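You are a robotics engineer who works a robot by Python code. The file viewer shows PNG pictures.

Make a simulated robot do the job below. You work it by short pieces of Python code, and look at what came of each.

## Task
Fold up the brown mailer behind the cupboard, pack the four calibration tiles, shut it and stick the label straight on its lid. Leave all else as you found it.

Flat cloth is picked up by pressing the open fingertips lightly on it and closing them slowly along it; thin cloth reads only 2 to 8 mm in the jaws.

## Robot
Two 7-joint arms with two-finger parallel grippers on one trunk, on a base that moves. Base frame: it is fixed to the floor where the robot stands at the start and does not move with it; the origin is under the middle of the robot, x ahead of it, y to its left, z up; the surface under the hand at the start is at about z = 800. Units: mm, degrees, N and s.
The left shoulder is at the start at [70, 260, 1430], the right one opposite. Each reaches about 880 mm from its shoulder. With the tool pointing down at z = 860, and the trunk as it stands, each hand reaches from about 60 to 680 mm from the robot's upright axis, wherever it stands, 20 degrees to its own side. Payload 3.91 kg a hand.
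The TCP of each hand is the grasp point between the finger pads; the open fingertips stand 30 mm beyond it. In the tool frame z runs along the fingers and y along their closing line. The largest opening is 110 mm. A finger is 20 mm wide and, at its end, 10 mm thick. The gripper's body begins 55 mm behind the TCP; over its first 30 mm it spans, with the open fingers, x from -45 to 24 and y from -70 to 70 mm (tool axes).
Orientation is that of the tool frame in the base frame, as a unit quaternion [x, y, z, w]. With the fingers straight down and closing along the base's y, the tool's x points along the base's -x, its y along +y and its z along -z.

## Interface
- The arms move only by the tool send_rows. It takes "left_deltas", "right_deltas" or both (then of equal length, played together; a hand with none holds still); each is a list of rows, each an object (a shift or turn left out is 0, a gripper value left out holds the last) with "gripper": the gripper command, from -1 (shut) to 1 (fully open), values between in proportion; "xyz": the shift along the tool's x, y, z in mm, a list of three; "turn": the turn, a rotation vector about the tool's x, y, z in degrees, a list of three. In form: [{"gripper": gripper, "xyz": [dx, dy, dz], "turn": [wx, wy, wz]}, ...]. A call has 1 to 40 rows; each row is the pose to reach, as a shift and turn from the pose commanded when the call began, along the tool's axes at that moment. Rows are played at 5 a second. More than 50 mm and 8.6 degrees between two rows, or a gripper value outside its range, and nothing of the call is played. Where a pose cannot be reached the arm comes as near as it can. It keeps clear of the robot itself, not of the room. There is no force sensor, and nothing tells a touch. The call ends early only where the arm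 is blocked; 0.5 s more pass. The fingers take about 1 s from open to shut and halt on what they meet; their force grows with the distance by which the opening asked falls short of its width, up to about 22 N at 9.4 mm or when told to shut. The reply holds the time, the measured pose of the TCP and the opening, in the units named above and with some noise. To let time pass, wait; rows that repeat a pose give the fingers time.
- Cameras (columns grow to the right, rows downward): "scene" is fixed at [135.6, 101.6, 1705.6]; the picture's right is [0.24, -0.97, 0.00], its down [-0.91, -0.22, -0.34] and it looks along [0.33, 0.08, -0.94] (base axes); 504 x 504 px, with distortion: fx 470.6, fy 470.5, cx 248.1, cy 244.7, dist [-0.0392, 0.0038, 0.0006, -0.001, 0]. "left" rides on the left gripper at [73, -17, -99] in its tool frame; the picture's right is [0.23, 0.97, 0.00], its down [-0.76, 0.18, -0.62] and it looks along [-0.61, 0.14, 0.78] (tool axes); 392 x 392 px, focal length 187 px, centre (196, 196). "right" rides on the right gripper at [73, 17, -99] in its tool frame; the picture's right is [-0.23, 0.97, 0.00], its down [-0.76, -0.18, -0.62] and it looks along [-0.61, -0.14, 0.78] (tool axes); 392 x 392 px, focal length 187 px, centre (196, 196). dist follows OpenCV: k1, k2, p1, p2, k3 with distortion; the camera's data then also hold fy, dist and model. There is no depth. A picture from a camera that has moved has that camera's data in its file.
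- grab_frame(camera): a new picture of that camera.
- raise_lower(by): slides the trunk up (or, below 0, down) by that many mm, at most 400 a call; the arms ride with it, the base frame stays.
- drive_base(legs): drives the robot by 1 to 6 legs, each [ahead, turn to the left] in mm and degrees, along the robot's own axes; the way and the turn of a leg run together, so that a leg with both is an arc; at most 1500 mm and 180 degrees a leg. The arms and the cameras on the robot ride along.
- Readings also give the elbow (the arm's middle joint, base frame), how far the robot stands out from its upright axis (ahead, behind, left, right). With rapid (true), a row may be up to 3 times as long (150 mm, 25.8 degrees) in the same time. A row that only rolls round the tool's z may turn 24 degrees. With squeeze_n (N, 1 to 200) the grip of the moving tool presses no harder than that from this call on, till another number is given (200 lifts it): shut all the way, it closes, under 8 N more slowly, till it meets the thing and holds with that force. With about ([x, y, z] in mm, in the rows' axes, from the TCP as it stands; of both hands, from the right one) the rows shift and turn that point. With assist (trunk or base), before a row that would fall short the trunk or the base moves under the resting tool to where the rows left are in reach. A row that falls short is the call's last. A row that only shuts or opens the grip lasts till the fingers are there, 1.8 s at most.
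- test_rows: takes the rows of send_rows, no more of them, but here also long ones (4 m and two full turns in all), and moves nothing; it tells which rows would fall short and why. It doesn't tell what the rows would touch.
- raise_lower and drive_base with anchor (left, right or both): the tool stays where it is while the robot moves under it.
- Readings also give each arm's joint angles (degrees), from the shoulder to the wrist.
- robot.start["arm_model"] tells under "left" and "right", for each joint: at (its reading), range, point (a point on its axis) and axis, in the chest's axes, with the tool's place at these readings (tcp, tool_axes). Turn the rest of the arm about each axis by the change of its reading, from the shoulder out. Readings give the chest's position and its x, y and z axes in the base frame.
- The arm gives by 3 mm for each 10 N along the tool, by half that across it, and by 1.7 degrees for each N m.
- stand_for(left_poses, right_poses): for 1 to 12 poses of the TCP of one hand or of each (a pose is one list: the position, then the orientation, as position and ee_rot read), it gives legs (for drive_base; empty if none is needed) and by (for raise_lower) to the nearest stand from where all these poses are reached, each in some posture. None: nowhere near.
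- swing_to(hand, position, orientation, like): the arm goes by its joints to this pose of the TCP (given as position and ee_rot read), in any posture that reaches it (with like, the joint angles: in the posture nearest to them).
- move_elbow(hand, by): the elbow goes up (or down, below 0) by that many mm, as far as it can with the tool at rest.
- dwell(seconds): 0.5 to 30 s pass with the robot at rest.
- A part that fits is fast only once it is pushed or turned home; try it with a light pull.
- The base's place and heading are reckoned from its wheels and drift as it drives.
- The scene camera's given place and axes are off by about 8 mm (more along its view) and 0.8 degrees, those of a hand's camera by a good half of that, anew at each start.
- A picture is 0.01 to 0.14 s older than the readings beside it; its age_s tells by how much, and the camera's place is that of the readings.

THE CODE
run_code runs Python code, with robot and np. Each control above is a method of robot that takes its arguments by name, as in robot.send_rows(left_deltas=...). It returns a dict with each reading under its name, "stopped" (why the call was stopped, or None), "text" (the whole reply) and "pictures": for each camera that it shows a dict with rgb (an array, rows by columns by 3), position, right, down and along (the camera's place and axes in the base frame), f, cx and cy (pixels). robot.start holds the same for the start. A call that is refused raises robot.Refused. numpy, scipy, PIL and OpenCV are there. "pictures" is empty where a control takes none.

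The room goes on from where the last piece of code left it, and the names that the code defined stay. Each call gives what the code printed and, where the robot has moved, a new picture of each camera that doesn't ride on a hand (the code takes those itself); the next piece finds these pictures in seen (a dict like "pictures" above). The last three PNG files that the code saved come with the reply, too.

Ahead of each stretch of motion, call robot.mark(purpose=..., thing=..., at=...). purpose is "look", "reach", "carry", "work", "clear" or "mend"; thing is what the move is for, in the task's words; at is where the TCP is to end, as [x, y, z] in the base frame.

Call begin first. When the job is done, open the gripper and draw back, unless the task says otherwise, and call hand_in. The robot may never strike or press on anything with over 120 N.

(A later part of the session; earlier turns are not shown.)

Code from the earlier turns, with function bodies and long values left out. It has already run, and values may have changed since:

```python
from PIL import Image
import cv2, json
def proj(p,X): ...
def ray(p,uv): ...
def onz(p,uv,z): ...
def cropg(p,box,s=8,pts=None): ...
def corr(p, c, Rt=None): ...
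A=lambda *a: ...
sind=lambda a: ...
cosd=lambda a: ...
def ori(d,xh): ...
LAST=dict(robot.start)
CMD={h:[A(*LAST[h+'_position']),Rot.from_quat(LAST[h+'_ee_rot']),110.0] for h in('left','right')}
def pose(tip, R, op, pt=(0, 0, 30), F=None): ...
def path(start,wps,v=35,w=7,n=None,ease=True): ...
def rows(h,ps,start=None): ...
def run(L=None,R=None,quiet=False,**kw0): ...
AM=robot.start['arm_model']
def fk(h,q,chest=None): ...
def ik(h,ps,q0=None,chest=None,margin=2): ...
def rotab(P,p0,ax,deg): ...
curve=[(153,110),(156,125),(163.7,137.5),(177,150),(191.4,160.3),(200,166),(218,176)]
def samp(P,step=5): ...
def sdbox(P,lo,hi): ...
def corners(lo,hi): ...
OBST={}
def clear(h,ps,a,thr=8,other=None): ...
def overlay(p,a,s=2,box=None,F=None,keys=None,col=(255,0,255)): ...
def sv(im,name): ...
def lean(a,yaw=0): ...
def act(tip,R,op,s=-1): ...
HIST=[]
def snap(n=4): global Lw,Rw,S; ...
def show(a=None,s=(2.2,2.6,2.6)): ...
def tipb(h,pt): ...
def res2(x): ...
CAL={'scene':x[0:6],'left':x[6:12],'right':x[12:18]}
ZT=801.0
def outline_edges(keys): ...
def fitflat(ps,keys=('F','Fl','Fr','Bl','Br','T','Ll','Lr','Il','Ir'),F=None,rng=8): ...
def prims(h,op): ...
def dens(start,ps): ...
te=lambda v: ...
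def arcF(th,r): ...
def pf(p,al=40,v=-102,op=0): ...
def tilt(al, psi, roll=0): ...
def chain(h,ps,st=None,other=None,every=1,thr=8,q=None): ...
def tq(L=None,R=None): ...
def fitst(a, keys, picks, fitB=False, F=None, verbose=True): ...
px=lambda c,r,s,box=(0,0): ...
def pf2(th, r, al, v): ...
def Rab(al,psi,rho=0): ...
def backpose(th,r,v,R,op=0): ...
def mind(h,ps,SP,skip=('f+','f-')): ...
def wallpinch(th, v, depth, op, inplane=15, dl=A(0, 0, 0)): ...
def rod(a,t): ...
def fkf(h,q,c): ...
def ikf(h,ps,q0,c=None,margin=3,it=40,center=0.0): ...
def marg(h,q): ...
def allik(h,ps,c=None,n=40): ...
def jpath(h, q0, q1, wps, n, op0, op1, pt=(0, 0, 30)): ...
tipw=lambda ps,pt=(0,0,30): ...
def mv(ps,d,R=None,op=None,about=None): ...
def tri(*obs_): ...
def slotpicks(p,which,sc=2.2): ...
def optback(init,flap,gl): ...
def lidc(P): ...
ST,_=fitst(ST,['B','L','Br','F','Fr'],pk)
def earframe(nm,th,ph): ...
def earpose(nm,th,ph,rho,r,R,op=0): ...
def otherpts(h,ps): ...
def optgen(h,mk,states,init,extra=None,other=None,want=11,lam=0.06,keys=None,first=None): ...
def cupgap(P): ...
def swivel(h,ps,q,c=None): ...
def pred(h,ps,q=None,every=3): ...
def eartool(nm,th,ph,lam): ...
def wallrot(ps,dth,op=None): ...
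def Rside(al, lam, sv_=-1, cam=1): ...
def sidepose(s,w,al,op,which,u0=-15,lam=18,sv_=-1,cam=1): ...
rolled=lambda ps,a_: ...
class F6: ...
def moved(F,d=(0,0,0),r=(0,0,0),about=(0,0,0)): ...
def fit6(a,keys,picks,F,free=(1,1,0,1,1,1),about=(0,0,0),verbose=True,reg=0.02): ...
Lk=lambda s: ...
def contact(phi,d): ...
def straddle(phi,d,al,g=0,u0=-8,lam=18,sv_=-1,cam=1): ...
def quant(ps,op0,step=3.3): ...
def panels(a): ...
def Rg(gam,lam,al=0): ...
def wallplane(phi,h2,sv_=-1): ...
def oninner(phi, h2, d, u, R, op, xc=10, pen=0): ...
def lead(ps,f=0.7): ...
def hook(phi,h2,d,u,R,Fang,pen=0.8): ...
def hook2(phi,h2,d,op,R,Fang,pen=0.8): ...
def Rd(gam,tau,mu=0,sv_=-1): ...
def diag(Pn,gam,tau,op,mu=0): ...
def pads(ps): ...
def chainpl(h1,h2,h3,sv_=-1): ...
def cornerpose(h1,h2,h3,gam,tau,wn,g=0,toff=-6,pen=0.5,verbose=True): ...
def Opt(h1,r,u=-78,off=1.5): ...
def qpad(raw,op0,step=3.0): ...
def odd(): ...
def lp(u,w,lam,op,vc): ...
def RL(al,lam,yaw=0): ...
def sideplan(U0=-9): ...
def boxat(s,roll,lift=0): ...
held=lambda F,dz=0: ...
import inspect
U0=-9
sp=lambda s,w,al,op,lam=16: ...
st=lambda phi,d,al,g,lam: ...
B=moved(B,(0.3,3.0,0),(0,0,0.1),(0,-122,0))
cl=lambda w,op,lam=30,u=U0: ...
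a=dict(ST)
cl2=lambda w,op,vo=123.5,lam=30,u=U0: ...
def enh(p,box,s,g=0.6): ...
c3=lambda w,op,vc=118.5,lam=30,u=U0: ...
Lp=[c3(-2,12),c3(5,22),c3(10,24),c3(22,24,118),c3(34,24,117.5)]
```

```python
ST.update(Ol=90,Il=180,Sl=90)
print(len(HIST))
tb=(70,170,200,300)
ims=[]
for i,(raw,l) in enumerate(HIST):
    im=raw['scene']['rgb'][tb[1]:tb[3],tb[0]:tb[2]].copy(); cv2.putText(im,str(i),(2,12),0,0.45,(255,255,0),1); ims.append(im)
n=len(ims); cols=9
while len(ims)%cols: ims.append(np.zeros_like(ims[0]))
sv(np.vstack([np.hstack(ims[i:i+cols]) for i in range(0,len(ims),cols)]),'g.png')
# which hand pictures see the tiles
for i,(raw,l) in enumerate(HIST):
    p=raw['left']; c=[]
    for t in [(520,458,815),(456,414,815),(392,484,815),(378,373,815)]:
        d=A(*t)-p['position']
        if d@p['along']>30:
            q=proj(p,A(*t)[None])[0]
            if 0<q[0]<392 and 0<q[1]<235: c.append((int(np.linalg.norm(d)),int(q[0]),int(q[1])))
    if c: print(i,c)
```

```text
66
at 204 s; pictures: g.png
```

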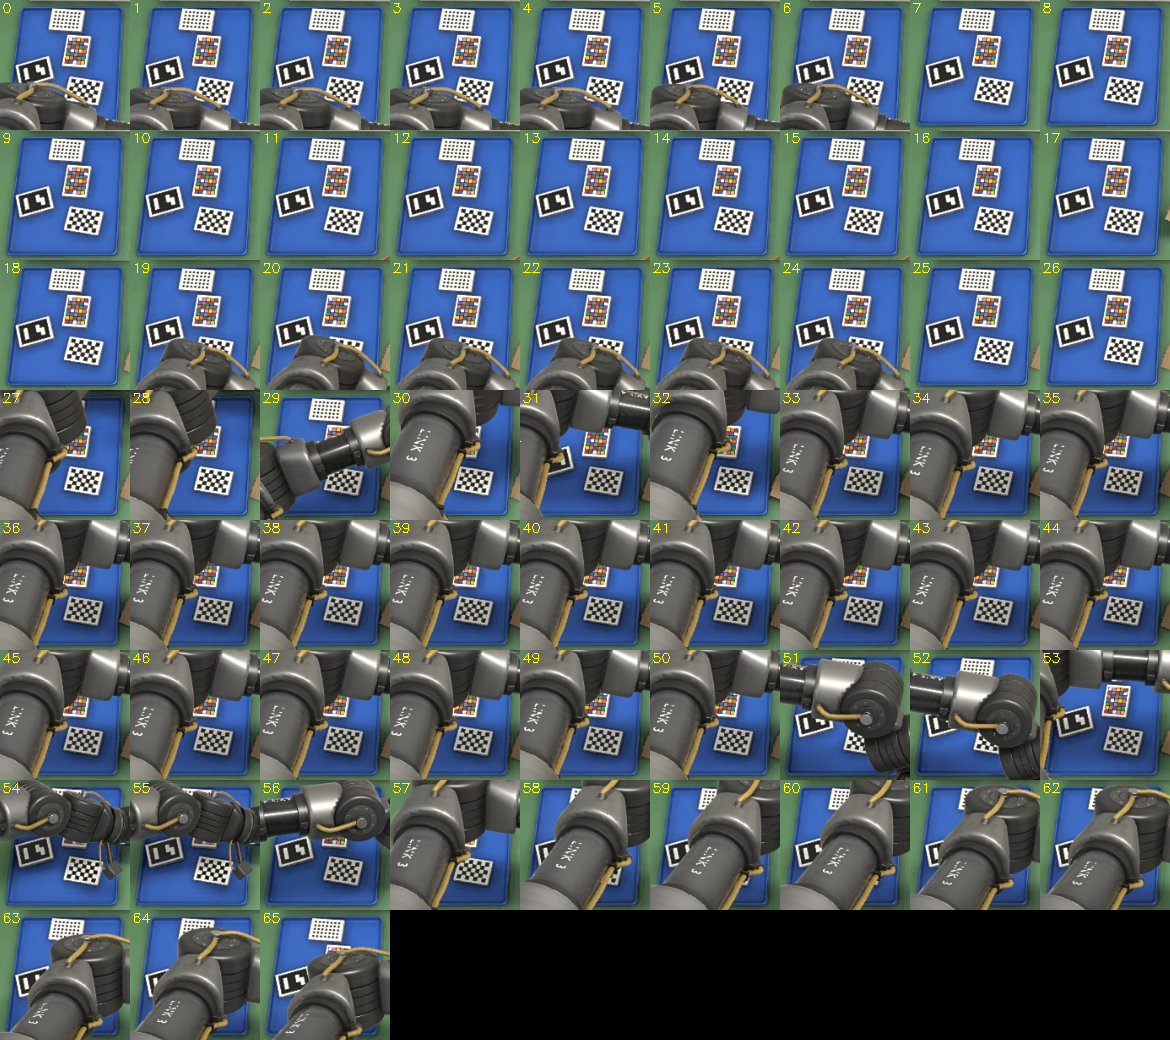

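```python
St=corr(HIST[9][0]['scene'],CAL['scene']); St=dict(St)
St['rgb']=np.mean([HIST[i][0]['scene']['rgb'].astype(float) for i in range(7,17)],0).round().astype(np.uint8)
tb=(75,172,200,298)
sv(cropg(St,tb,9),'g.png')
print(St['position'],S['position'])
for k in robot.start['pictures']:
    p=robot.start['pictures'][k]; print(k,p['position'])
sv(np.array(Image.fromarray(robot.start['pictures']['left']['rgb']).resize((980,980),Image.BICUBIC)),'l0.png')
```

```text
[ 137.25  105.4  1704.34] [ 137.25  105.4  1704.34]
scene [ 135.6  101.6 1705.6]
right [ 382.3 -148.5 1039.6]
left [ 529.5  167.9 1112.9]
at 204 s; pictures: g.png, l0.png
```

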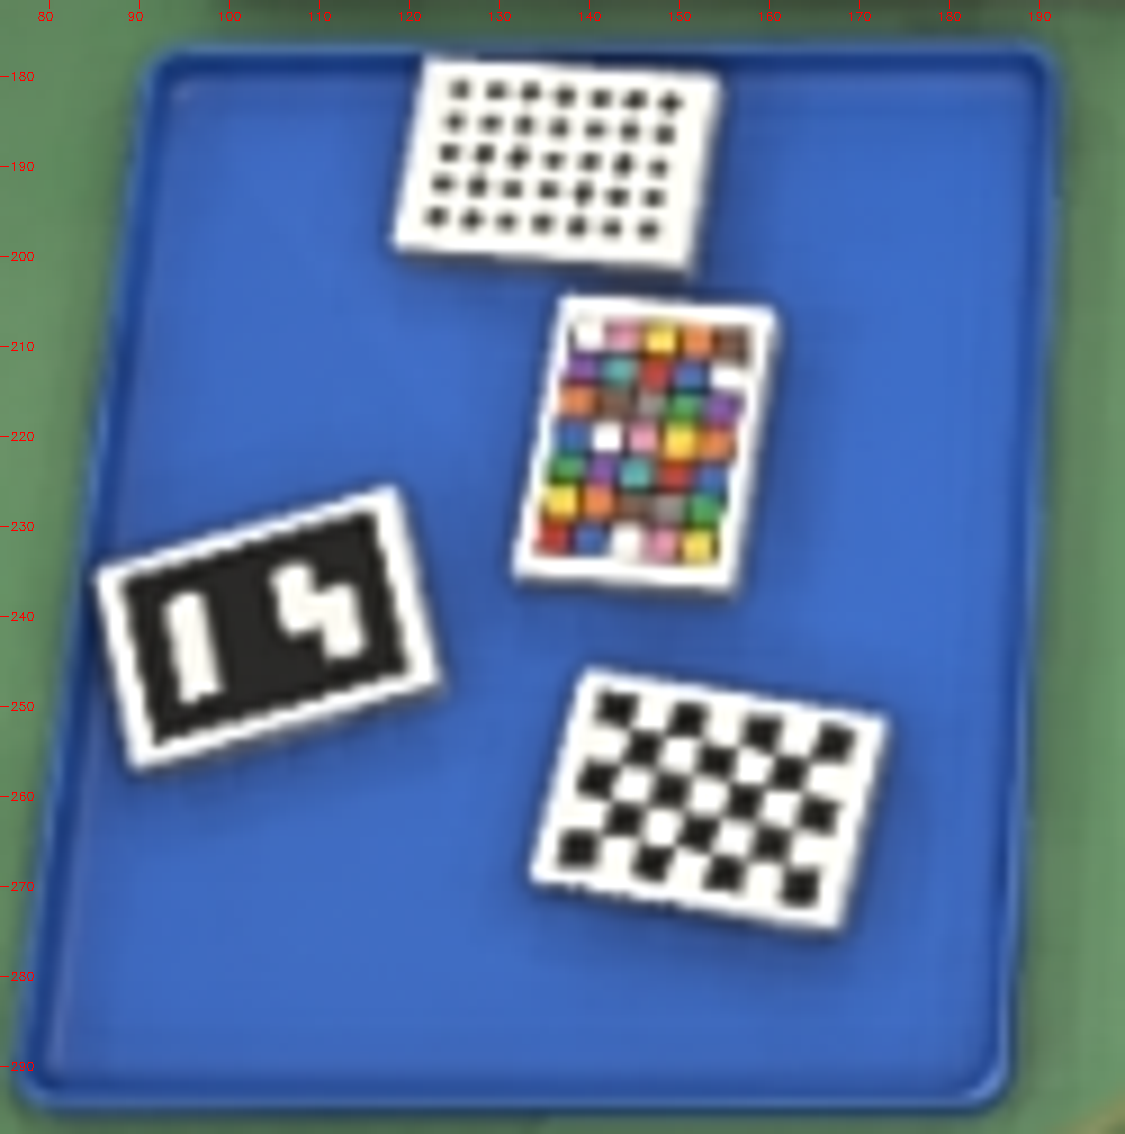

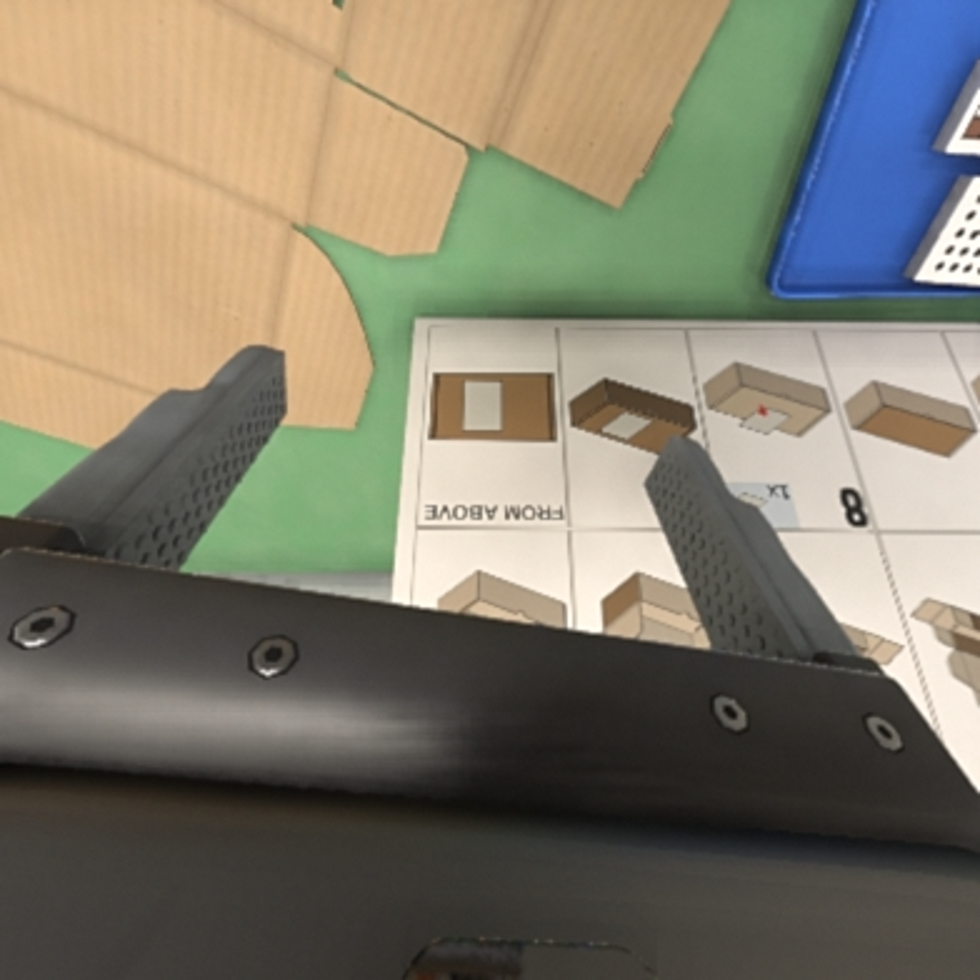

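```python
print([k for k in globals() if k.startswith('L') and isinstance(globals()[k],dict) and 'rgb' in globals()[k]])
L0=corr(robot.start['pictures']['left'],CAL['left'])
sv(cropg(L0,(300,10,392,130),9),'l0.png')
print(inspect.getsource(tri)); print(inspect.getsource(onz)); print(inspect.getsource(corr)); print(CAL)
```

```text
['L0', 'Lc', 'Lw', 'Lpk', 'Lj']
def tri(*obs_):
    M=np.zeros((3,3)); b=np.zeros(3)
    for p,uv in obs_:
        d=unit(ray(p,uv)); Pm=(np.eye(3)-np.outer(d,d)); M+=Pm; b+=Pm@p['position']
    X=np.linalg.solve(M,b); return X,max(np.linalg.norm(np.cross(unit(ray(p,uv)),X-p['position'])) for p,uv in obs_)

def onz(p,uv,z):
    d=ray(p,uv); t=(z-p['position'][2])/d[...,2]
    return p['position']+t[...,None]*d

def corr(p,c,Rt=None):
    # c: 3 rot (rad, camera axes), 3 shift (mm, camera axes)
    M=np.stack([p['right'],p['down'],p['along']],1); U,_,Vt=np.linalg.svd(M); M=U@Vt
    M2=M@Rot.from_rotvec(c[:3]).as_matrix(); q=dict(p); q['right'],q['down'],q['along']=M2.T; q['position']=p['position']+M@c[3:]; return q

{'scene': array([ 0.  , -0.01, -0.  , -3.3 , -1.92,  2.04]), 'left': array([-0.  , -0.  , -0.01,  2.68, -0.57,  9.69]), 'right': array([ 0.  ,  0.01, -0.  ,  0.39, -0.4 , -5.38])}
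at 204 s; pictures: l0.png
```

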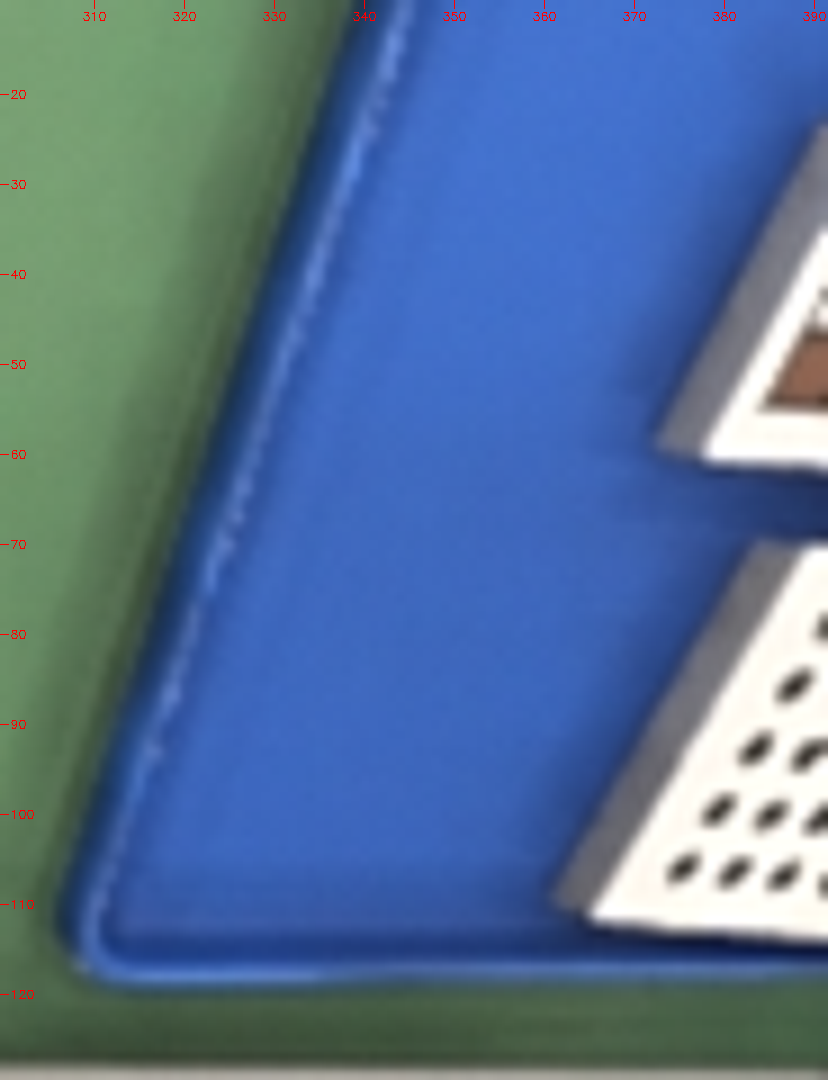

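```python
tb0=(75,172); lb0=(300,10)
TC={'dots':[(424,56),(722,75),(692,270),(392,247)],'colour':[(560,294),(778,310),(736,592),(512,578)],'marker':[(96,570),(395,486),(442,682),(133,770)],'checker':[(584,667),(890,717),(842,930),(529,881)]}
for s_,l_,b_ in[((722,75),(588,918),(553,897)),((692,270),(800,547),(755,540)),((778,310),(702,459),(657,443))]:
    X,e=tri((St,px(*s_,9,tb0)),(L0,px(*l_,9,lb0)))
    d=ray(L0,px(*b_,9,lb0)); t=np.linalg.norm(X[:2]-L0['position'][:2])/np.linalg.norm(d[:2])
    print(X,e,'bottom',L0['position']+t*d)
def tilefit(z,pic=None,TC_=None):
    out={}
    for k,c in (TC_ or TC).items():
        P=np.array([onz(St,px(*q,9,tb0),z) for q in c]); e1=(P[1]-P[0]+P[2]-P[3])/2; e2=(P[3]-P[0]+P[2]-P[1])/2
        l1,l2=np.linalg.norm(e1),np.linalg.norm(e2); lg=e1 if l1>l2 else e2; sh=e2 if l1>l2 else e1
        a1=np.degrees(np.arctan2(lg[1],lg[0]))%180; a2=(np.degrees(np.arctan2(sh[1],sh[0]))+90)%180
        out[k]=(P.mean(0),(a1*7+a2*5)/12); print(k,P.mean(0).round(1),round(l1,1),round(l2,1),'long axis',round(a1,1),round(a2,1))
    return out
TL=tilefit(815)
```

```text
[549.43 425.73 814.8 ] 0.0847961271854346 bottom [548.45 425.79 805.34]
[500.02 417.38 813.18] 0.29353575650481695 bottom [500.05 417.39 805.05]
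[494.77 394.49 814.09] 0.47433538366546746 bottom [493.71 394.3  804.87]
dots [518.5 456.5 815. ] 71.6 50.8 long axis 99.3 100.7
colour [455.1 413.  815. ] 51.4 70.7 long axis 10.1 9.6
marker [391.4 482.5 815. ] 70.2 50.2 long axis 121.1 121.3
checker [376.8 371.6 815. ] 70.9 50.6 long axis 94.6 95.1
at 204 s; pictures: none, as the robot has not moved
```

```python
print(curve)
def lidf(Ba,L):
    H=A(76.5+75.5*cosd(Ba),0,-1.3+75.5*sind(Ba)); t=Ba+L
    return H,A(cosd(t),0,sind(t)),A(-sind(t),0,cosd(t))
V=A(0,1,0)
def flappose(sg,Ba,L,f,op,be=15,s0=92,r0=42,back=0,F=None):
    H,es,er=lidf(Ba,L); ef=sg*V*cosd(f)+er*sind(f)
    z=-(cosd(be)*es+sind(be)*ef); x=-sind(be)*es+cosd(be)*ef
    return pose(H+sg*110*V+s0*es+r0*ef-back*z,ori(z,x),op,F=F)
def tuckpose(sg,Ba,L,T,op,ga=0,d=45,v0=80,cam=-1,back=0,F=None):
    H,es,er=lidf(Ba,L); et=es*cosd(T)+er*sind(T)
    z=-sg*V*cosd(ga)-et*sind(ga); x=cam*(et*cosd(ga)-sg*V*sind(ga))
    return pose(H+149.5*es+d*et+sg*v0*V-back*z,ori(z,x),op,F=F)
for th in (90,80,70,60,50,45,40,30):
    c=np.array(curve+[(272,176),(295,110)],float)-(152,110); dep=c[:,1]*cosd(th)-c[:,0]*sind(th); print(th,dep.max().round(1),c[dep>0][-1] if (dep>0).any() else None)
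```

```text
[(153, 110), (156, 125), (163.7, 137.5), (177, 150), (191.4, 160.3), (200, 166), (218, 176)]
90 -1.0 None
80 -1.0 None
70 1.4 [ 4. 15.]
60 4.0 [11.7 27.5]
50 8.7 [39.4 50.3]
45 11.2 [66. 66.]
40 14.6 [66. 66.]
30 24.5 [66. 66.]
at 204 s; pictures: none, as the robot has not moved
```

```python
def lidang(th):
    # lid opening angle th -> (back wall angle, lid crease angle)
    t=180-th; Ba=min(90,t-1); return Ba,t-Ba
def flapseq(sg,be,thend=37,s0=96,r0=40,F=None):
    o=[flappose(sg,85,1,f,0,be,s0,r0,F=F) for f in np.linspace(0,95,13)]
    o+=[flappose(sg,*lidang(th),95,0,be,s0,r0,F=F) for th in np.linspace(88,thend,8)]
    return o
for be in (12,25):
  for h,sg in(('left',1),('right',-1)):
    seq=flapseq(sg,be); print('==',h,be)
    qs=allik(h,seq[0],n=14)
    for q in qs[:3]:
        print(' start',q.round()); pred(h,seq,q,every=6)
```

```text
== left 12
 start [ 76.  10. -84.  71. -81.  -4.  54.]
   0 [ 77.  10. -86.  71. -80.  -3.  55.] [ 438.  299. 1279.] 0.0
   6 [ 77.  12. -88.  89. -80. -15. 118.] [ 436.  308. 1277.] 0.0
   12 [ 81.   2. -96.  84. -81. -14. 169.] [ 443.  243. 1299.] 15.9
   18 [  30.    8.  -69.  111.  -78. -105.  147.] [ 269.  285. 1040.] 0.0
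   20 [  49.    5. -111.  104.  -57. -111.  169.] [ 349.  264. 1105.] 0.0
  min cupboard gap 285 max err 47.0
 start [  87.   10. -107.   76.  -64.   10.   64.]
   0 [  87.   10. -107.   76.  -63.   10.   64.] [ 446.  296. 1334.] 0.0
   6 [  84.   11. -100.   91.  -70.   -9.  122.] [ 443.  305. 1316.] 0.0
   12 [ 81.   2. -96.  84. -81. -14. 169.] [ 443.  243. 1299.] 15.9
   18 [  30.    8.  -69.  111.  -78. -105.  147.] [ 269.  285. 1040.] 0.0
   20 [  49.    5. -111.  104.  -57. -111.  169.] [ 349.  264. 1105.] 0.0
  min cupboard gap 285 max err 47.0
== right 12
 start [ 74.  39. -83.  90. -80.  -2.  54.]
   0 [ 75.  39. -84.  90. -79.  -1.  54.] [ 373. -474. 1284.] 0.0
   6 [ 75.  41. -87. 107. -77. -14. 116.] [ 368. -482. 1286.] 0.0
   12 [ 78.  32. -92. 107. -81. -18. 169.] [ 398. -436. 1293.] 21.0
   18 [  30.   35.  -71.  128.  -67. -101.  150.] [ 242. -451. 1084.] 0.0
   20 [  66.   16. -144.  120.  -21. -112.  169.] [ 395. -349. 1190.] 7.8
  min cupboard gap 931 max err 41.1
== left 25
 start [ 68.  17. -71.  73. -79.  -4.  46.]
   0 [ 69.  17. -73.  74. -78.  -3.  47.] [ 418.  343. 1236.] 0.0
   6 [ 66.  19. -75. 100. -77. -29. 113.] [ 407.  358. 1218.] 0.0
   12 [ 75.   6. -91.  94. -81. -33. 169.] [ 435.  270. 1262.] 34.1
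   18 [  45.    7.  -99.  107.  -62. -112.  161.] [ 336.  280. 1093.] 0.0
   20 [  62.   -8. -144.   99.  -12. -112.  158.] [ 387.  193. 1166.] 15.7
  min cupboard gap 233 max err 47.7
 start [ 78.  19. -92.  78. -64.   8.  55.]
   0 [ 78.  19. -93.  78. -63.   8.  55.] [ 429.  352. 1284.] 0.0
   6 [ 74.  20. -88. 102. -67. -25. 117.] [ 420.  363. 1260.] 0.0
   12 [ 75.   6. -91.  94. -81. -33. 169.] [ 435.  270. 1262.] 34.1
   18 [  45.    7.  -99.  107.  -62. -112.  161.] [ 336.  280. 1093.] 0.0
   20 [  62.   -8. -144.   99.  -12. -112.  158.] [ 387.  193. 1166.] 15.7
  min cupboard gap 229 max err 47.7
== right 25
 start [  99.   40. -133.   95.  -31.   19.   63.]
   0 [  98.   40. -132.   95.  -33.   19.   63.] [ 373. -487. 1384.] 0.0
   6 [  93.   45. -121.  117.  -41.  -19.  115.] [ 354. -511. 1360.] 0.0
   12 [ 70.  36. -86. 116. -81. -36. 169.] [ 374. -459. 1255.] 34.7
   18 [  32.   32.  -79.  124.  -81. -112.  169.] [ 255. -433. 1080.] 15.1
   20 [  34.   31.  -82.  121.  -81. -112.  169.] [ 262. -426. 1080.] 72.4
  min cupboard gap 905 max err 72.4
 start [ 61.  43. -63.  88. -81.  -0.  43.]
   0 [ 62.  43. -64.  88. -80.   0.  44.] [ 335. -499. 1235.] 0.0
   6 [ 58.  47. -66. 115. -75. -26. 108.] [ 311. -519. 1226.] 0.0
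   12 [ 70.  36. -86. 116. -81. -36. 169.] [ 374. -459. 1255.] 34.7
   18 [  32.   32.  -79.  124.  -81. -112.  169.] [ 255. -433. 1080.] 15.1
   20 [  34.   31.  -82.  121.  -81. -112.  169.] [ 262. -426. 1080.] 72.4
  min cupboard gap 905 max err 72.4
 start [101.  -7. 141.  91.  66.   8. 106.]
   0 [101.  -7. 140.  91.  67.   8. 106.] [ 445. -233. 1408.] 0.0
   6 [104. -18. 142. 116.  58. -22. 140.] [ 429. -158. 1428.] 0.0
   12 [103. -20. 144. 128.  60. -42. 169.] [ 428. -147. 1418.] 72.0
   18 [ 72. -20. 144. 118.  81. -97. 147.] [ 405. -147. 1225.] 81.5
   20 [  60.  -20.  144.  102.   74. -112.  149.] [ 371. -147. 1161.] 87.4
  min cupboard gap 729 max err 87.4
at 204 s; pictures: none, as the robot has not moved
```

```python
def flappose(sg,Ba,L,f,op,be=15,s0=92,r0=42,back=0,F=None,cam=-1):
    H,es,er=lidf(Ba,L); ef=sg*V*cosd(f)+er*sind(f)
    z=-(cosd(be)*es+sind(be)*ef); x=cam*(-sind(be)*es+cosd(be)*ef)
    return pose(H+sg*110*V+s0*es+r0*ef-back*z,ori(z,x),op,F=F)
def flapseq(sg,be,thend=37,s0=96,r0=40,F=None,cam=-1):
    o=[flappose(sg,85,1,f,0,be,s0,r0,F=F,cam=cam) for f in np.linspace(0,95,13)]
    o+=[flappose(sg,*lidang(th),95,0,be,s0,r0,F=F,cam=cam) for th in np.linspace(88,thend,8)]
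    return o
def track(h,seq,q,c):
    rg=np.array(AM[h]['range']); em=0; Q=[]
    for p_ in seq:
        q,e=ikf(h,p_,q,c,center=1); em=max(em,e); Q.append(q)
    Q=np.array(Q); mg=np.minimum(Q-rg[:,0],rg[:,1]-Q).min(0)
    return em,mg,Q
print(AM['left']['range'],AM['right']['range'])
for cam in (-1,1):
 for be in (15,28):
  for du,dz in((0,0),(90,0),(90,-120),(0,-120)):
    F=moved(B,(du,0,0)); c=A(0,0,1360+dz); o=[]
    for h,sg in(('left',1),('right',-1)):
        seq=flapseq(sg,be,F=F,cam=cam); best=None
        for q in allik(h,seq[12],c,n=6)[:3]:
            e1,m1,Q1=track(h,seq[12:],q,c); e2,m2,Q2=track(h,seq[12::-1],q,c); sc=max(e1,e2)-0.1*np.minimum(m1,m2).min()
            if best is None or sc<best[0]: best=(sc,max(e1,e2),np.minimum(m1,m2).min(),Q2[-1].round(),Q1[0].round(),Q1[-1].round())
        print(cam,be,du,dz,h,None if best is None else (round(best[1],1),round(best[2]),*best[3:]))
```

```text
[[-66.0, 170.0], [-23.0, 147.0], [-147.0, 147.0], [2.0, 144.0], [-84.0, 84.0], [-115.0, 115.0], [-172.0, 172.0]] [[-66.0, 170.0], [-23.0, 147.0], [-147.0, 147.0], [2.0, 144.0], [-84.0, 84.0], [-115.0, 115.0], [-172.0, 172.0]]
-1 15 0 0 left (np.float64(72.8), 3, array([  91.,   11., -116.,   80.,  -53.,   15., -112.]), array([  86.,    0., -104.,   92.,  -76.,  -15.,    1.]), array([  73.,  -20., -144.,   98.,  -81.,  -72.,   53.]))
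-1 15 0 0 right (np.float64(34.1), 3, array([  89.,   40., -110.,   94.,  -59.,    9., -120.]), array([  86.,   29., -105.,  113.,  -77.,  -21.,    4.]), array([  66.,   16., -144.,  119.,  -22., -112.,   -9.]))
-1 15 90 0 left (np.float64(9.3), 3, array([  48.,  -18.,   -4.,   55.,   23., -107.,   79.]), array([  46.,  -11.,  -52.,   67.,   68., -112.,  164.]), array([ -6., -12., -38.,  94.,  39., -20., 169.]))
-1 15 90 0 right (np.float64(0.0), 3, array([  90.,   28., -114.,   66.,  -59.,   22., -133.]), array([ 84.,  26., -98.,  91., -76., -17., -17.]), array([  57.,   23., -114.,  106.,  -74., -108.,   15.]))
-1 15 90 -120 left (np.float64(44.5), 3, array([ 107.,   -1., -136.,   61.,  -40.,   46., -108.]), array([ 109.,   -6., -121.,   78.,  -61.,   14.,   -5.]), array([  96.,  -20., -140.,  110.,  -81.,  -61.,   58.]))
-1 15 90 -120 right (np.float64(43.3), 3, array([ 106.,   29., -122.,   75.,  -60.,   32., -125.]), array([ 104.,   26., -109.,   99.,  -75.,   -0.,   -8.]), array([  54.,   36.,  -91.,  130.,  -56., -107.,  -26.]))
-1 15 0 -120 left (np.float64(89.5), 3, array([ 107.,   12., -118.,   88.,  -52.,   26., -103.]), array([ 107.,    0., -108.,  100.,  -71.,    3.,   10.]), array([  98.,  -20., -137.,  124.,  -81.,  -58.,   64.]))
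-1 15 0 -120 right (np.float64(110.5), 3, array([ 106.,   41., -113.,  101.,  -63.,   19., -113.]), array([ 106.,   29., -107.,  121.,  -77.,   -4.,   11.]), array([ 107.,  -20., -144.,  141.,  -81.,  -38.,   89.]))
-1 28 0 0 left (np.float64(70.9), 3, array([  90.,   18., -118.,   83.,  -39.,   19., -113.]), array([  89.,   -3., -113.,  101.,  -74.,  -28.,   15.]), array([  62.,   -8., -144.,   98.,  -15., -112.,  -19.]))
-1 28 0 0 right (np.float64(54.9), 3, array([  87.,   46., -111.,   93.,  -47.,   17., -125.]), array([  90.,   24., -116.,  121.,  -75.,  -36.,   18.]), array([  64.,   14., -144.,  113.,  -27., -112.,   -4.]))
-1 28 90 0 left (np.float64(23.1), 3, array([  89.,    6., -125.,   53.,  -36.,   39., -119.]), array([  87.,   -2., -110.,   80.,  -67.,  -23.,   -8.]), array([  55.,   -6., -122.,   78.,  -74., -111.,   20.]))
-1 28 90 0 right (np.float64(188.0), 3, array([  41.,  -20.,   39.,   78.,  -81., -112., -169.]), array([  21.,   -3.,   -2.,  106.,  -29., -105., -141.]), array([  66.,   12., -144.,  102.,  -32., -112.,    2.]))
-1 28 90 -120 left (np.float64(77.9), 3, array([ 101.,    9., -120.,   62.,  -45.,   41., -117.]), array([ 102.,   -1., -106.,   88.,  -74.,  -12.,   -1.]), array([  91.,  -20., -144.,  104.,  -81.,  -71.,   56.]))
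-1 28 90 -120 right (np.float64(57.6), 3, array([ 105.,   36., -124.,   77.,  -47.,   38., -123.]), array([ 110.,   24., -120.,  111.,  -66.,  -14.,    4.]), array([  83.,   19., -144.,  125.,  -18., -112.,  -16.]))
-1 28 0 -120 left (np.float64(125.5), 3, array([ 106.,   19., -122.,   92.,  -36.,   27., -102.]), array([ 116.,   -6., -120.,  111.,  -61.,   -9.,   24.]), array([  94.,  -20., -142.,  120.,  -81.,  -69.,   61.]))
-1 28 0 -120 right (np.float64(151.9), 3, array([ 110.,   47., -124.,  102.,  -44.,   26., -114.]), array([ 121.,   16., -134.,  131.,  -56.,  -19.,   25.]), array([ 108.,  -20., -144.,  141.,  -81.,  -38.,   90.]))
1 15 0 0 left None
1 15 0 0 right None
1 15 90 0 left (np.float64(0.0), 3, array([  48.,  -18.,   -3.,   55.,   20., -107.,  -98.]), array([  46.,  -11.,  -52.,   68.,   67., -112.,  -16.]), array([  69.,   -3., -143.,   96.,   14.,  -95.,  133.]))
1 15 90 0 right (np.float64(12.0), 3, array([  92.,   28., -121.,   68.,  -53.,   25.,   51.]), array([  89.,   25., -109.,   92.,  -68.,  -12.,  166.]), array([  72.,   15., -144.,  110.,  -20., -102.,  169.]))
1 15 90 -120 left (np.float64(50.4), 3, array([ 103.,    0., -125.,   56.,  -55.,   42.,   61.]), array([ 101.,   -3., -105.,   74.,  -76.,    4.,  167.]), array([  45.,    8.,  -75.,  110.,  -79., -110.,  154.]))
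1 15 90 -120 right None
1 15 0 -120 left None
1 15 0 -120 right None
1 28 0 0 left (np.float64(31.9), 3, array([  29.,  -20.,    0.,   85.,   22., -112., -104.]), array([  26.,   -1.,  -47.,  106.,    2., -109.,   46.]), array([  62.,   -8., -144.,   98.,  -15., -112.,  161.]))
1 28 0 0 right (np.float64(87.8), 3, array([  16.,  -12.,   15.,  104.,   23., -112., -114.]), array([  10.,  -10.,    3.,  123.,  -38., -112.,   39.]), array([  34.,   31.,  -83.,  121.,  -81., -112.,  169.]))
1 28 90 0 left (np.float64(0.0), 3, array([  48.,  -20.,   11.,   56.,   24., -107., -109.]), array([  42.,   -7.,  -61.,   79.,   71., -103.,  -10.]), array([  65.,   -9., -144.,   87.,  -16., -104.,  163.]))
1 28 90 0 right (np.float64(19.0), 3, array([  82.,   35., -101.,   64.,  -59.,   26.,   39.]), array([ 76.,  29., -91., 100., -81., -37., 169.]), array([  67.,   12., -144.,  103.,  -20., -112.,  169.]))
1 28 90 -120 left None
1 28 90 -120 right None
1 28 0 -120 left (np.float64(213.9), 3, array([ 114.,  -18., -140.,  141.,  -81.,  -65., -169.]), array([ 129.,  -17., -139.,  113.,  -35.,   -4., -149.]), array([  94.,  -20., -142.,  120.,  -81.,  -69., -119.]))
1 28 0 -120 right None
at 204 s; pictures: none, as the robot has not moved
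```

```python
def sandpose(sg,th,op,be=75,s0=105,vin=25,cam=-1,F=None,rear=1.5,BL=None):
    # rear pad on the lid's outer face, tips vin inside the flap crease
    H,es,er=lidf(*(BL or lidang(th))); ef=sg*V
    z=-(cosd(be)*es+sind(be)*ef); x=cam*(-sind(be)*es+cosd(be)*ef)
    return pose(H+sg*(110-vin)*V+s0*es+(max(op,6)/2-rear)*er,ori(z,x),op,F=F)
c=A(0,0,1360)
def best(h,seq,i0=0,n=8,c=c):
    out=[]
    for q in allik(h,seq[i0],c,n=n)[:4]:
        e1,m1,Q1=track(h,seq[i0:],q,c); e2,m2,Q2=track(h,seq[i0::-1],q,c); m=np.minimum(m1,m2)
        out.append((round(max(e1,e2),1),m.round(),Q2[-1].round(),Q1[-1].round()))
    return sorted(out,key=lambda t:t[0]-0.1*t[1].min())
for h,sg in(('right',-1),('left',1)):
  for cam in(-1,1):
    for be in(60,80,100):
        o=best(h,[sandpose(sg,th,0,be,cam=cam) for th in np.linspace(94,18,11)],5); print(h,'sand',cam,be,*(o[0] if o else ['none']))
  for be in(20,35,50):
        o=best(h,[flappose(sg,85,1,f,0,be,85,38) for f in np.linspace(0,105,12)],5); print(h,'pinch',be,*(o[0] if o else ['none']))
```

```text
right sand -1 60 62.8 [86. 59.  3. 34.  3. 80.  3.] [  83.   46. -128.   89.    2.   35. -116.] [  46.   36. -144.   69.   81.   21. -169.]
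right sand -1 80 20.3 [102.  59.   3.  54.   7.  65.   3.] [  66.   45. -121.   76.   27.   50. -108.] [  50.   36. -144.   66.   77.   35. -169.]
right sand -1 100 0.0 [108.  59.  27.  54.  21.  44.   5.] [  42.   39.  -88.   60.   28.   71. -106.] [  44.   36. -120.   56.   63.   67. -167.]
right sand 1 60 0.0 [ 70.  68.  90.  33.  27.  90. 130.] [ 47.  45. -57.  83. -57.  25.  34.] [  4.  51. -55. 102.   3.  20. -42.]
right sand 1 80 0.0 [ 98.  71.  56.  51.  65.  64. 127.] [ 50.  48. -82.  77. -19.  51.  45.] [ 32.  52. -91.  87.  16.  44. -29.]
right sand 1 100 0.0 [102.  62.  53.  58.  58.  44. 138.] [ 38.  39. -65.  60. -26.  71.  34.] [ 40.  43. -94.  68.   3.  70. -33.]
right pinch 20 0.0 [85. 47. 40. 28.  4. 84. 41.] [  69.   42.  -78.   89.  -75.    1. -131.] [  85.   24. -107.  113.  -80.  -26.   20.]
right pinch 35 0.0 [79. 35. 21. 19.  4. 64. 41.] [  78.   49. -102.   90.  -46.   19. -131.] [  91.   12. -126.  120.  -80.  -40.   43.]
right pinch 50 0.0 [87. 52. 88. 15. 20. 11. 22.] [  51.   49.  -59.   80.  -64.   22. -150.] [  27.   29.  -57.  123.  -27. -104.  -78.]
left sand -1 60 61.1 [64. 22. 80.  8.  3. 77.  3.] [ 65.  -1. -67.  10. -81.  38. 169.] [ -2.   9. -12.  94. -54.  -2. 110.]
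left sand -1 80 21.2 [82. 28. 94. 19.  3. 73.  3.] [ 56.   5. -53.  21. -81.  42. 169.] [ 16.  19. -33.  76. -57.  23. 113.]
left sand -1 100 0.0 [114.  35.  16.  39.  15.  50.  16.] [  49.   15. -102.   46.   39.   65.  -95.] [  48.   12. -131.   41.   69.   58. -156.]
left sand 1 60 0.0 [ 99.  48.  53.  39.  48.  89. 123.] [ 65.  25. -87.  76. -36.  26.  49.] [ 33.  35. -94.  97.  19.   6. -35.]
left sand 1 80 0.0 [108.  48.  47.  56.  64.  71. 125.] [ 56.  25. -87.  68. -20.  44.  47.] [  42.   31. -100.   82.   13.   33.  -27.]
left sand 1 100 0.0 [109.  37.  57.  42.  40.  50. 129.] [ 47.  14. -66.  44. -44.  65.  20.] [ 44.  22. -90.  60. -17.  63. -43.]
left pinch 20 0.0 [86. 20. 42. 47.  4. 86. 45.] [  75.   15.  -87.   75.  -72.    2. -127.] [  84.   -3. -105.   90.  -80.  -21.   14.]
left pinch 35 0.0 [71.  9.  7. 32. 12. 77. 70.] [  95.   15. -140.   84.   -9.   24. -102.] [  93.  -14. -125.   98.  -72.  -27.   35.]
left pinch 50 none
at 204 s; pictures: none, as the robot has not moved
```

```python
print({k:(len(v),v.min(0).round(),v.max(0).round()) for k,v in OBST.items()},ZT)
sh=[onz(S,px(*q,2.2),z) for q,z in(((205,371),801),((630,375),801),((647,53),1048),((133,53),1048))]
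print(np.round(sh), np.linalg.norm(sh[0]-sh[1]),np.linalg.norm(sh[2]-sh[3]))
def tilepose(c,ang,lam,op,h=2.0,zf=804.7,dz=0):
    # c tile centre (world), ang = world heading of the camera side, lam>0 leans the hand away from the camera side; lowest finger corner h over the floor
    x=A(cosd(ang),sind(ang),0); z=A(0,0,-cosd(lam))+x*sind(lam); R=ori(z,x)
    tip=A(c[0],c[1],zf+h+10*abs(sind(lam))+dz)
    return [tip-R.apply((0,0,30))+x*(3*sind(lam)+ (8*sind(lam))),R,float(op)]
yawB=np.degrees(B.R.as_rotvec()[2]); print(yawB)
for nm,cw,angs in(('dots',TL['dots'][0],(10,190)),('checker',TL['checker'][0],(5,95,185)),('colour',TL['colour'][0],(10,100,190)),('marker',TL['marker'][0],(121,-59))):
    for an in angs:
        for lam in((0,22) if abs(an)<30 else (0,-15) if an>150 else (0,)):
            ps=tilepose(cw,an,lam,80); qs=allik('left',ps,n=8)
            o=[(q.round(),round(cupgap(fkf('left',q,c)[2][3])-65)) for q in qs]
            print(nm,an,lam,sorted(o,key=lambda t:-t[1])[:2])
for u,v in((40,-46),(40,46),(-24,-46),(-24,46)):
    for an,lam in((0,22),(0,0),(90,0),(180,-15)):
        ps=tilepose(B.w((u,v,0)),an+yawB,lam,80,zf=803.5); qs=allik('left',ps,n=8); print(u,v,an,lam,[q.round() for q in qs[:2]],clear('left',ps,ST,5))
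```

```text
{'printer': (2744, array([ 643., -397.,  799.]), array([ 762., -247.,  872.])), 'label': (2744, array([ 610., -392.,  870.]), array([ 681., -277.,  875.])), 'sheet': (1681, array([551., 158., 803.]), array([ 806.,  614., 1048.])), 'tray': (160, array([272., 286., 815.]), array([575., 562., 815.]))} 801.0
[[ 551.  573.  801.]
 [ 647.  160.  801.]
 [ 807.  197. 1048.]
 [ 710.  616. 1048.]] 424.03410994068025 429.8337402764053
-4.6783245426341695
dots 10 0 [(array([ 27.,   9.,  11.,  64.,  56., -94., 120.]), 245), (array([ 22.,   9.,  22.,  72.,  -3., -96., 169.]), 231)]
dots 10 22 [(array([ 38., -14.,  63.,  82.,  57., -63.,  73.]), 380), (array([ 77.,  -2., 133.,  85.,  39., -31.,  18.]), 341)]
dots 190 0 [(array([  57.,   -4.,   79.,   56.,   76.,  -31., -125.]), 332), (array([ 22.,   9.,  21.,  72.,   1., -96., -15.]), 232)]
dots 190 -15 [(array([ 16.,   2.,  28.,  84.,  10., -84., -29.]), 265), (array([ 16.,  24.,  13.,  75., -69., -68.,  62.]), 137)]
checker 5 0 [(array([ 72., -17., 123., 103.,  55., -25.,  12.]), 427), (array([ 82.,  -7., 144., 104.,  37., -20.,   3.]), 377)]
checker 5 22 [(array([ 64., -20., 122., 112.,  56., -60.,   9.]), 439), (array([ 76.,  -7., 144., 113.,  43., -55.,  -5.]), 373)]
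checker 95 0 [(array([  17.,  -15.,   62.,  100.,  -78., -112.,  -68.]), 359), (array([   1.,   -5.,   29.,  105.,  -20., -104.,  -95.]), 287)]
checker 185 0 [(array([  10.,  -12.,   50.,  102.,  -60., -108.,   14.]), 338), (array([  -2.,   -1.,   20.,  106.,   -0., -104.,  -15.]), 261)]
checker 185 -15 [(array([ -5., -12.,  32., 112.,  -5., -89., -24.]), 319), (array([ -0.,  40., -13., 108., -76., -57., 105.]), 39)]
colour 10 0 [(array([ 65., -13., 105.,  83.,  66., -21.,  32.]), 397), (array([ 54., -14.,  84.,  79.,  79., -33.,  41.]), 397)]
colour 10 22 [(array([ 63., -19., 111.,  99.,  51., -50.,  31.]), 430), (array([  7., -11.,  33., 101.,  24., -80., 131.]), 333)]
colour 100 0 [(array([  16.,   15.,   -7.,   80.,   75., -107., -151.]), 203), (array([ 38.,  47., -53.,  80., -77., -31.,  28.]), 53)]
colour 190 0 [(array([  83.,   -0.,  144.,   88.,   36.,   -5., -168.]), 334), (array([  22.,   -1.,   50.,   79.,  -78., -107.,   40.]), 281)]
colour 190 -15 [(array([ 14.,  -3.,  19.,  92.,  76., -85., -85.]), 297), (array([  6.,  -2.,  21.,  98.,  31., -88., -43.]), 281)]
marker 121 0 [(array([  11.,    1.,   48.,   93.,  -36., -103.,  -72.]), 255), (array([   6.,    6.,   30.,   94.,   11., -102., -100.]), 224)]
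marker -59 0 [(array([ 62.,  -5., 106.,  87.,  70., -27., -51.]), 341), (array([  20.,   -0.,   65.,   86.,  -75., -109.,  132.]), 270)]
40 -46 0 22 [array([ 42., -15., -74.,  54., -43., -67., -69.]), array([  24.,  -20.,  -60.,   58.,   27.,  -73., -150.])] ['f+/table 4', 'f+/base 4', 'f-/table 4', 'body/Ir 2', 'cam/L -3']
40 -46 0 0 [] ['f+/table 4', 'f+/base 4', 'f-/table 4', 'f-/base 3', 'cam/L 4', 'wrist/L 3']
40 -46 90 0 [] ['f+/table 4', 'f+/base 5', 'f+/B -4', 'f+/L -4', 'f-/table 4', 'f-/base 3', 'k+/B -4', 'k+/L -4', 'body/L -10', 'body2/L -10', 'wrist/L 3']
40 -46 180 -15 [array([ 27., -20., -54.,  56.,   6., -78.,  45.]), array([ 32., -18., -55.,  55., -22., -77.,  74.])] ['f+/table 4', 'f+/base 4', 'f-/table 4', 'f-/base 4']
40 46 0 22 [array([  65.,   -9., -113.,   70.,  -57.,  -38.,  -18.]), array([ 14., -20., -42.,  70.,  56., -67., 164.])] ['f+/table 4', 'f-/table 4', 'f-/base 4', 'body/Il 2', 'cam/L -3']
40 46 0 0 [array([  25.,  -19.,  -36.,   60.,   24.,  -91., -169.])] ['f+/table 4', 'f+/base 3', 'f-/table 4', 'f-/base 4', 'cam/L 4', 'wrist/L 3']
40 46 90 0 [array([  71.,  -17., -126.,   51.,  -55.,    4.,   70.]), array([ 56., -13., -80.,  40., -73., -33.,  40.])] ['f+/table 4', 'f+/base 5', 'f+/B -4', 'f+/L -4', 'f-/table 4', 'f-/base 3', 'k+/B -4', 'k+/L -4', 'body/L -10', 'body2/L -10', 'wrist/L 3']
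40 46 180 -15 [array([ 18., -20., -42.,  66.,  55., -76., -14.]), array([  67.,  -10., -114.,   65.,  -58.,  -27.,  161.])] ['f+/table 4', 'f+/base 4', 'f-/table 4', 'f-/base 4']
-24 -46 0 22 [array([ 42., -14., -82.,  64., -60., -69., -44.]), array([  56.,  -20., -106.,   62.,  -65.,  -48.,  -17.])] ['f+/table 4', 'f+/base 4', 'f-/table 4', 'f-/base 4', 'body/Fr 3', 'body/Ir 2', 'prot/F -2']
-24 -46 0 0 [] ['f+/table 4', 'f+/base 4', 'f-/table 4', 'f-/base 3']
-24 -46 90 0 [] ['f+/table 4', 'f+/base 3', 'f-/table 4', 'f-/base 3', 'f-/F 3', 'k-/F 0']
-24 -46 180 -15 [array([ 18., -20., -63.,  66.,  43., -82.,  17.]), array([ 21., -15., -63.,  70.,  10., -85.,  49.])] ['f+/table 4', 'f+/base 3', 'f-/table 4', 'f-/base 4']
-24 46 0 22 [array([  6., -20., -47.,  80.,  71., -65., 150.])] ['f+/table 4', 'f+/base 4', 'f-/table 4', 'f-/base 4', 'body/Fl 3', 'body/Il 2', 'prot/F -2']
-24 46 0 0 [array([ 21., -20., -50.,  62.,  76., -94., 152.]), array([  63.,   -9., -105.,   65.,  -69.,  -20.,  -21.])] ['f+/table 4', 'f+/base 3', 'f-/table 4', 'f-/base 4']
-24 46 90 0 [array([ 16., -13., -35.,  77., -12., -97., -46.]), array([  77.,  -17., -135.,   72.,  -47.,   -0.,   89.])] ['f+/table 4', 'f+/base 3', 'f-/table 4', 'f-/base 3', 'f-/F 3', 'k-/F 0']
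-24 46 180 -15 [array([  78.,  -20., -140.,   82.,  -46.,  -20., -169.]), array([ 12., -20., -49.,  75.,  77., -75., -32.])] ['f+/table 4', 'f+/base 4', 'f-/table 4', 'f-/base 3']
at 204 s; pictures: none, as the robot has not moved
```

```python
print(robot.start['left_joint angles'],robot.start['left_elbow'],robot.start['left_ee_rot'])
B1=F6(B.o+A(5,75,0),B.R)
def tilepose(c,ang,lam,op,h=1.5,zf=804.7,dz=0):
    x=A(cosd(ang),sind(ang),0); z=A(0,0,-cosd(lam))+x*sind(lam); R=ori(z,x)
    tip=A(c[0],c[1],zf+h+10*abs(sind(lam))+dz)
    return [tip-R.apply((0,0,30))+x*(8*sind(lam)),R,float(op)]
def sim(h,seq,q,c,every=6,verbose=True):
    rg=np.array(AM[h]['range']); em=0; Q=[]; g=1e9
    for i,p_ in enumerate(seq):
        q,e=ikf(h,p_,q,c,center=1); em=max(em,e); Q.append(q); el=fkf(h,q,c)[2][3]; g=min(g,cupgap(el)-65)
        if verbose and(i%every==0 or i==len(seq)-1): print('   ',i,q.round(),el.round(),round(e,1))
    Q=np.array(Q); return round(em,1),round(g),np.abs(np.diff(Q,axis=0)).max(0).round(),q
q0=A(*LAST['left_joint angles'])
up=c3(110,30,125,28)
for dzc in(0,60):
  cc=A(0,0,1360+dzc)
  for an,lam in((185,-15),(185,-25),(95,0),(5,15)):
    pk=tilepose(TL['checker'][0],an,lam,85); pl=tilepose(B1.w((40,-44,0)),an-5+yawB,lam,80,zf=803.5)
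    hi=lambda p,d:[p[0]+A(0,0,d),p[1],p[2]]
    seq=path(CMD['left'],[up,hi(pk,90),pk]); seq+=path(pk,[hi(pk,100),hi(pl,115),pl])
    print(dzc,an,lam,sim('left',seq,q0,cc,verbose=False), tq(seq) if dzc==0 else '')
```

```text
[33.7, -6.3, 0.0, 74.7, -15.9, -109.2, 18.5] [304.6, 220.5, 1135.5] [0.0, 1.0, -0.001, 0.0]
0 185 -15 (np.float64(0.0), 295, array([ 9.,  8., 18.,  6., 11.,  9., 20.]), array([ 25.17,  -8.41, -47.58,  71.35, -23.01, -82.97,  66.48])) (row 11: the arm would meet the robot's body; short by 38.0 mm and 1.0 degrees; another posture of the arm rea
0 185 -25 (np.float64(10.3), 121, array([13., 18., 27.,  6., 45.,  9., 43.]), array([ 23.25,  -4.6 , -62.62,  77.07,  13.39, -78.34,  45.19])) (row 16: the arm would meet the robot's body; short by 9.0 mm and 0.0 degrees; another posture of the arm reac
0 95 0 (np.float64(88.5), 259, array([ 9., 12., 18.,  7., 25.,  9., 25.]), array([ 25.2 , -18.25, -33.67,  60.19,   0.78, -90.97, -57.68])) (row 7: the arm would meet the robot's body; short by 24.0 mm and 5.0 degrees; another posture of the arm reac
0 5 15 (np.float64(34.2), 295, array([ 9.,  8., 17.,  6., 18.,  9., 20.]), array([  27.1 ,   -8.11,  -47.75,   69.94,  -33.  ,  -81.88, -103.56])) (row 17: the arm would meet the robot's body; short by 6.0 mm and 3.0 degrees; another posture of the arm reac
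60 185 -15 (np.float64(0.0), 269, array([13.,  7., 24.,  6., 19., 10., 21.]), array([ 30.54,  -7.8 , -57.88,  56.92, -27.54, -68.54,  79.29])) 
60 185 -25 (np.float64(11.2), 178, array([14., 14., 28.,  5., 73., 10., 49.]), array([ 26.44,  -4.47, -67.45,  64.7 ,  -1.17, -67.59,  64.35])) 
60 95 0 (np.float64(3.0), 261, array([14.,  9., 26.,  7., 20., 11., 34.]), array([ 27.54, -19.78, -32.71,  44.2 ,   0.69, -77.66, -57.71])) 
60 5 15 (np.float64(12.3), 181, array([13., 16., 24.,  6., 19., 12., 27.]), array([ 32.41,  -7.58, -60.17,  55.93, -32.07, -66.93, -94.55]))
at 204 s; pictures: scene
```

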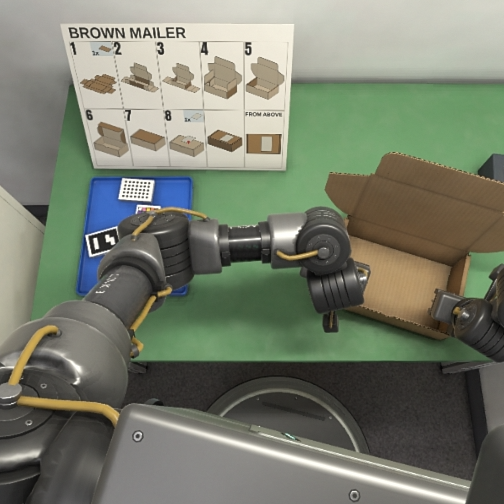

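```python
hi=lambda p,d,op=None:[p[0]+A(0,0,d),p[1],p[2] if op is None else op]
def tqz(seq,dz,h='left'):
    s=[hi(p,-dz) for p in seq]; n=len(s); idx=list(range(n)) if n<=40 else [int(round(i)) for i in np.linspace(0,n-1,40)]
    t=robot.test_rows(**{h+'_deltas':rows(h,[s[i] for i in idx])})['text']; return 'OK' if 'every row' in t else t[t.find('(row'):][:260]
up=c3(110,30,125,28)
for lam in(-8,-15):
  for nm,an,uv,ya in(('checker',185,(40,-44),0),('dots',190,(40,44),0),('colour',190,(-24,-38),0),('marker',121,(-24,40),0),('marker',121,(-24,40),-90)):
    pk=tilepose(TL[nm][0],an,lam if not(nm=='marker' and ya) else 0,85); pl=tilepose(B1.w((*uv,0)),180+yawB+ya,lam if not ya else 0,80,zf=803.5)
    s1=path(CMD['left'],[hi(up,60),hi(pk,90),pk],w=14,v=60); s2=path(pk,[hi(pk,100),hi(pl,115),pl])
    seq=[hi(up,60),hi(pk,110),hi(pk,50),pk,hi(pk,100),hi(pl,115),pl,hi(pl,115)]
    print(nm,lam,ya,tqz(seq,60),sim('left',path(hi(CMD['left'],60),seq),q0,A(0,0,1420),verbose=False))
```

```text
checker -8 0 (row 2: the arm would meet the robot's body; short by 86.0 mm and 5.0 degrees; another posture of the arm reaches the last pose; with assist the robot looks for a place from which the rows are in reach) (np.float64(0.0), 272, array([ 9.,  7., 16.,  8.,  6.,  9., 19.]), array([ 23.93, -15.64, -31.66,  74.8 , -31.78, -97.32,  61.61]))
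dots -8 0 OK (np.float64(0.0), 200, array([ 9.,  7., 16.,  8.,  6., 10., 19.]), array([  18.53,  -12.33,  -17.55,   85.2 ,  -41.23, -101.77,   55.67]))
colour -8 0 (row 2: the arm would meet the robot's body; short by 75.0 mm and 5.0 degrees; another posture of the arm reaches the last pose; with assist the robot looks for a place from which the rows are in reach) (np.float64(0.0), 232, array([ 9.,  7., 16.,  8.,  4., 10., 19.]), array([  14.13,  -14.78,  -31.54,   87.96,  -39.31, -103.76,   67.21]))
marker -8 0 (row 6: the arm would meet the robot's body; short by 216.0 mm and 26.0 degrees; another posture of the arm reaches the last pose; with assist the robot looks for a place from which the rows are in reach) (np.float64(16.0), 259, array([ 9.,  7., 17.,  8., 15.,  8., 21.]), array([  12.91,   -2.4 ,  -41.49,   99.55,    7.83, -104.54,   29.31]))
marker -8 -90 OK (np.float64(8.1), 232, array([ 9., 10., 16.,  8., 23.,  8., 19.]), array([  12.88,   -8.6 ,  -31.29,   94.47,   -1.5 , -109.93,  -60.94]))
checker -15 0 (row 4: the arm would meet the robot's body; short by 50.0 mm and 0.0 degrees; another posture of the arm reaches the last pose; with assist the robot looks for a place from which the rows are in reach) (np.float64(0.0), 292, array([ 9.,  7., 16.,  8., 10.,  9., 19.]), array([ 23.77, -11.  , -39.94,  79.85, -31.05, -93.37,  67.56]))
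dots -15 0 OK (np.float64(0.0), 196, array([ 9.,  7., 16.,  8.,  8., 10., 19.]), array([ 17.65,  -7.35, -24.41,  89.68, -43.72, -96.48,  63.82]))
colour -15 0 OK (np.float64(0.0), 226, array([ 9.,  7., 16.,  8.,  7., 10., 19.]), array([ 15.21, -10.47, -37.82,  91.  , -46.12, -99.94,  79.38]))
marker -15 0 OK (np.float64(24.0), 274, array([ 9.,  7., 17.,  8., 20.,  8., 25.]), array([ 12.65,   1.89, -46.12, 103.2 ,   3.01, -99.4 ,  38.64]))
marker -15 -90 OK (np.float64(8.1), 232, array([ 9., 10., 16.,  8., 23.,  8., 19.]), array([  12.88,   -8.6 ,  -31.29,   94.47,   -1.5 , -109.93,  -60.94]))
at 204 s; pictures: scene
```

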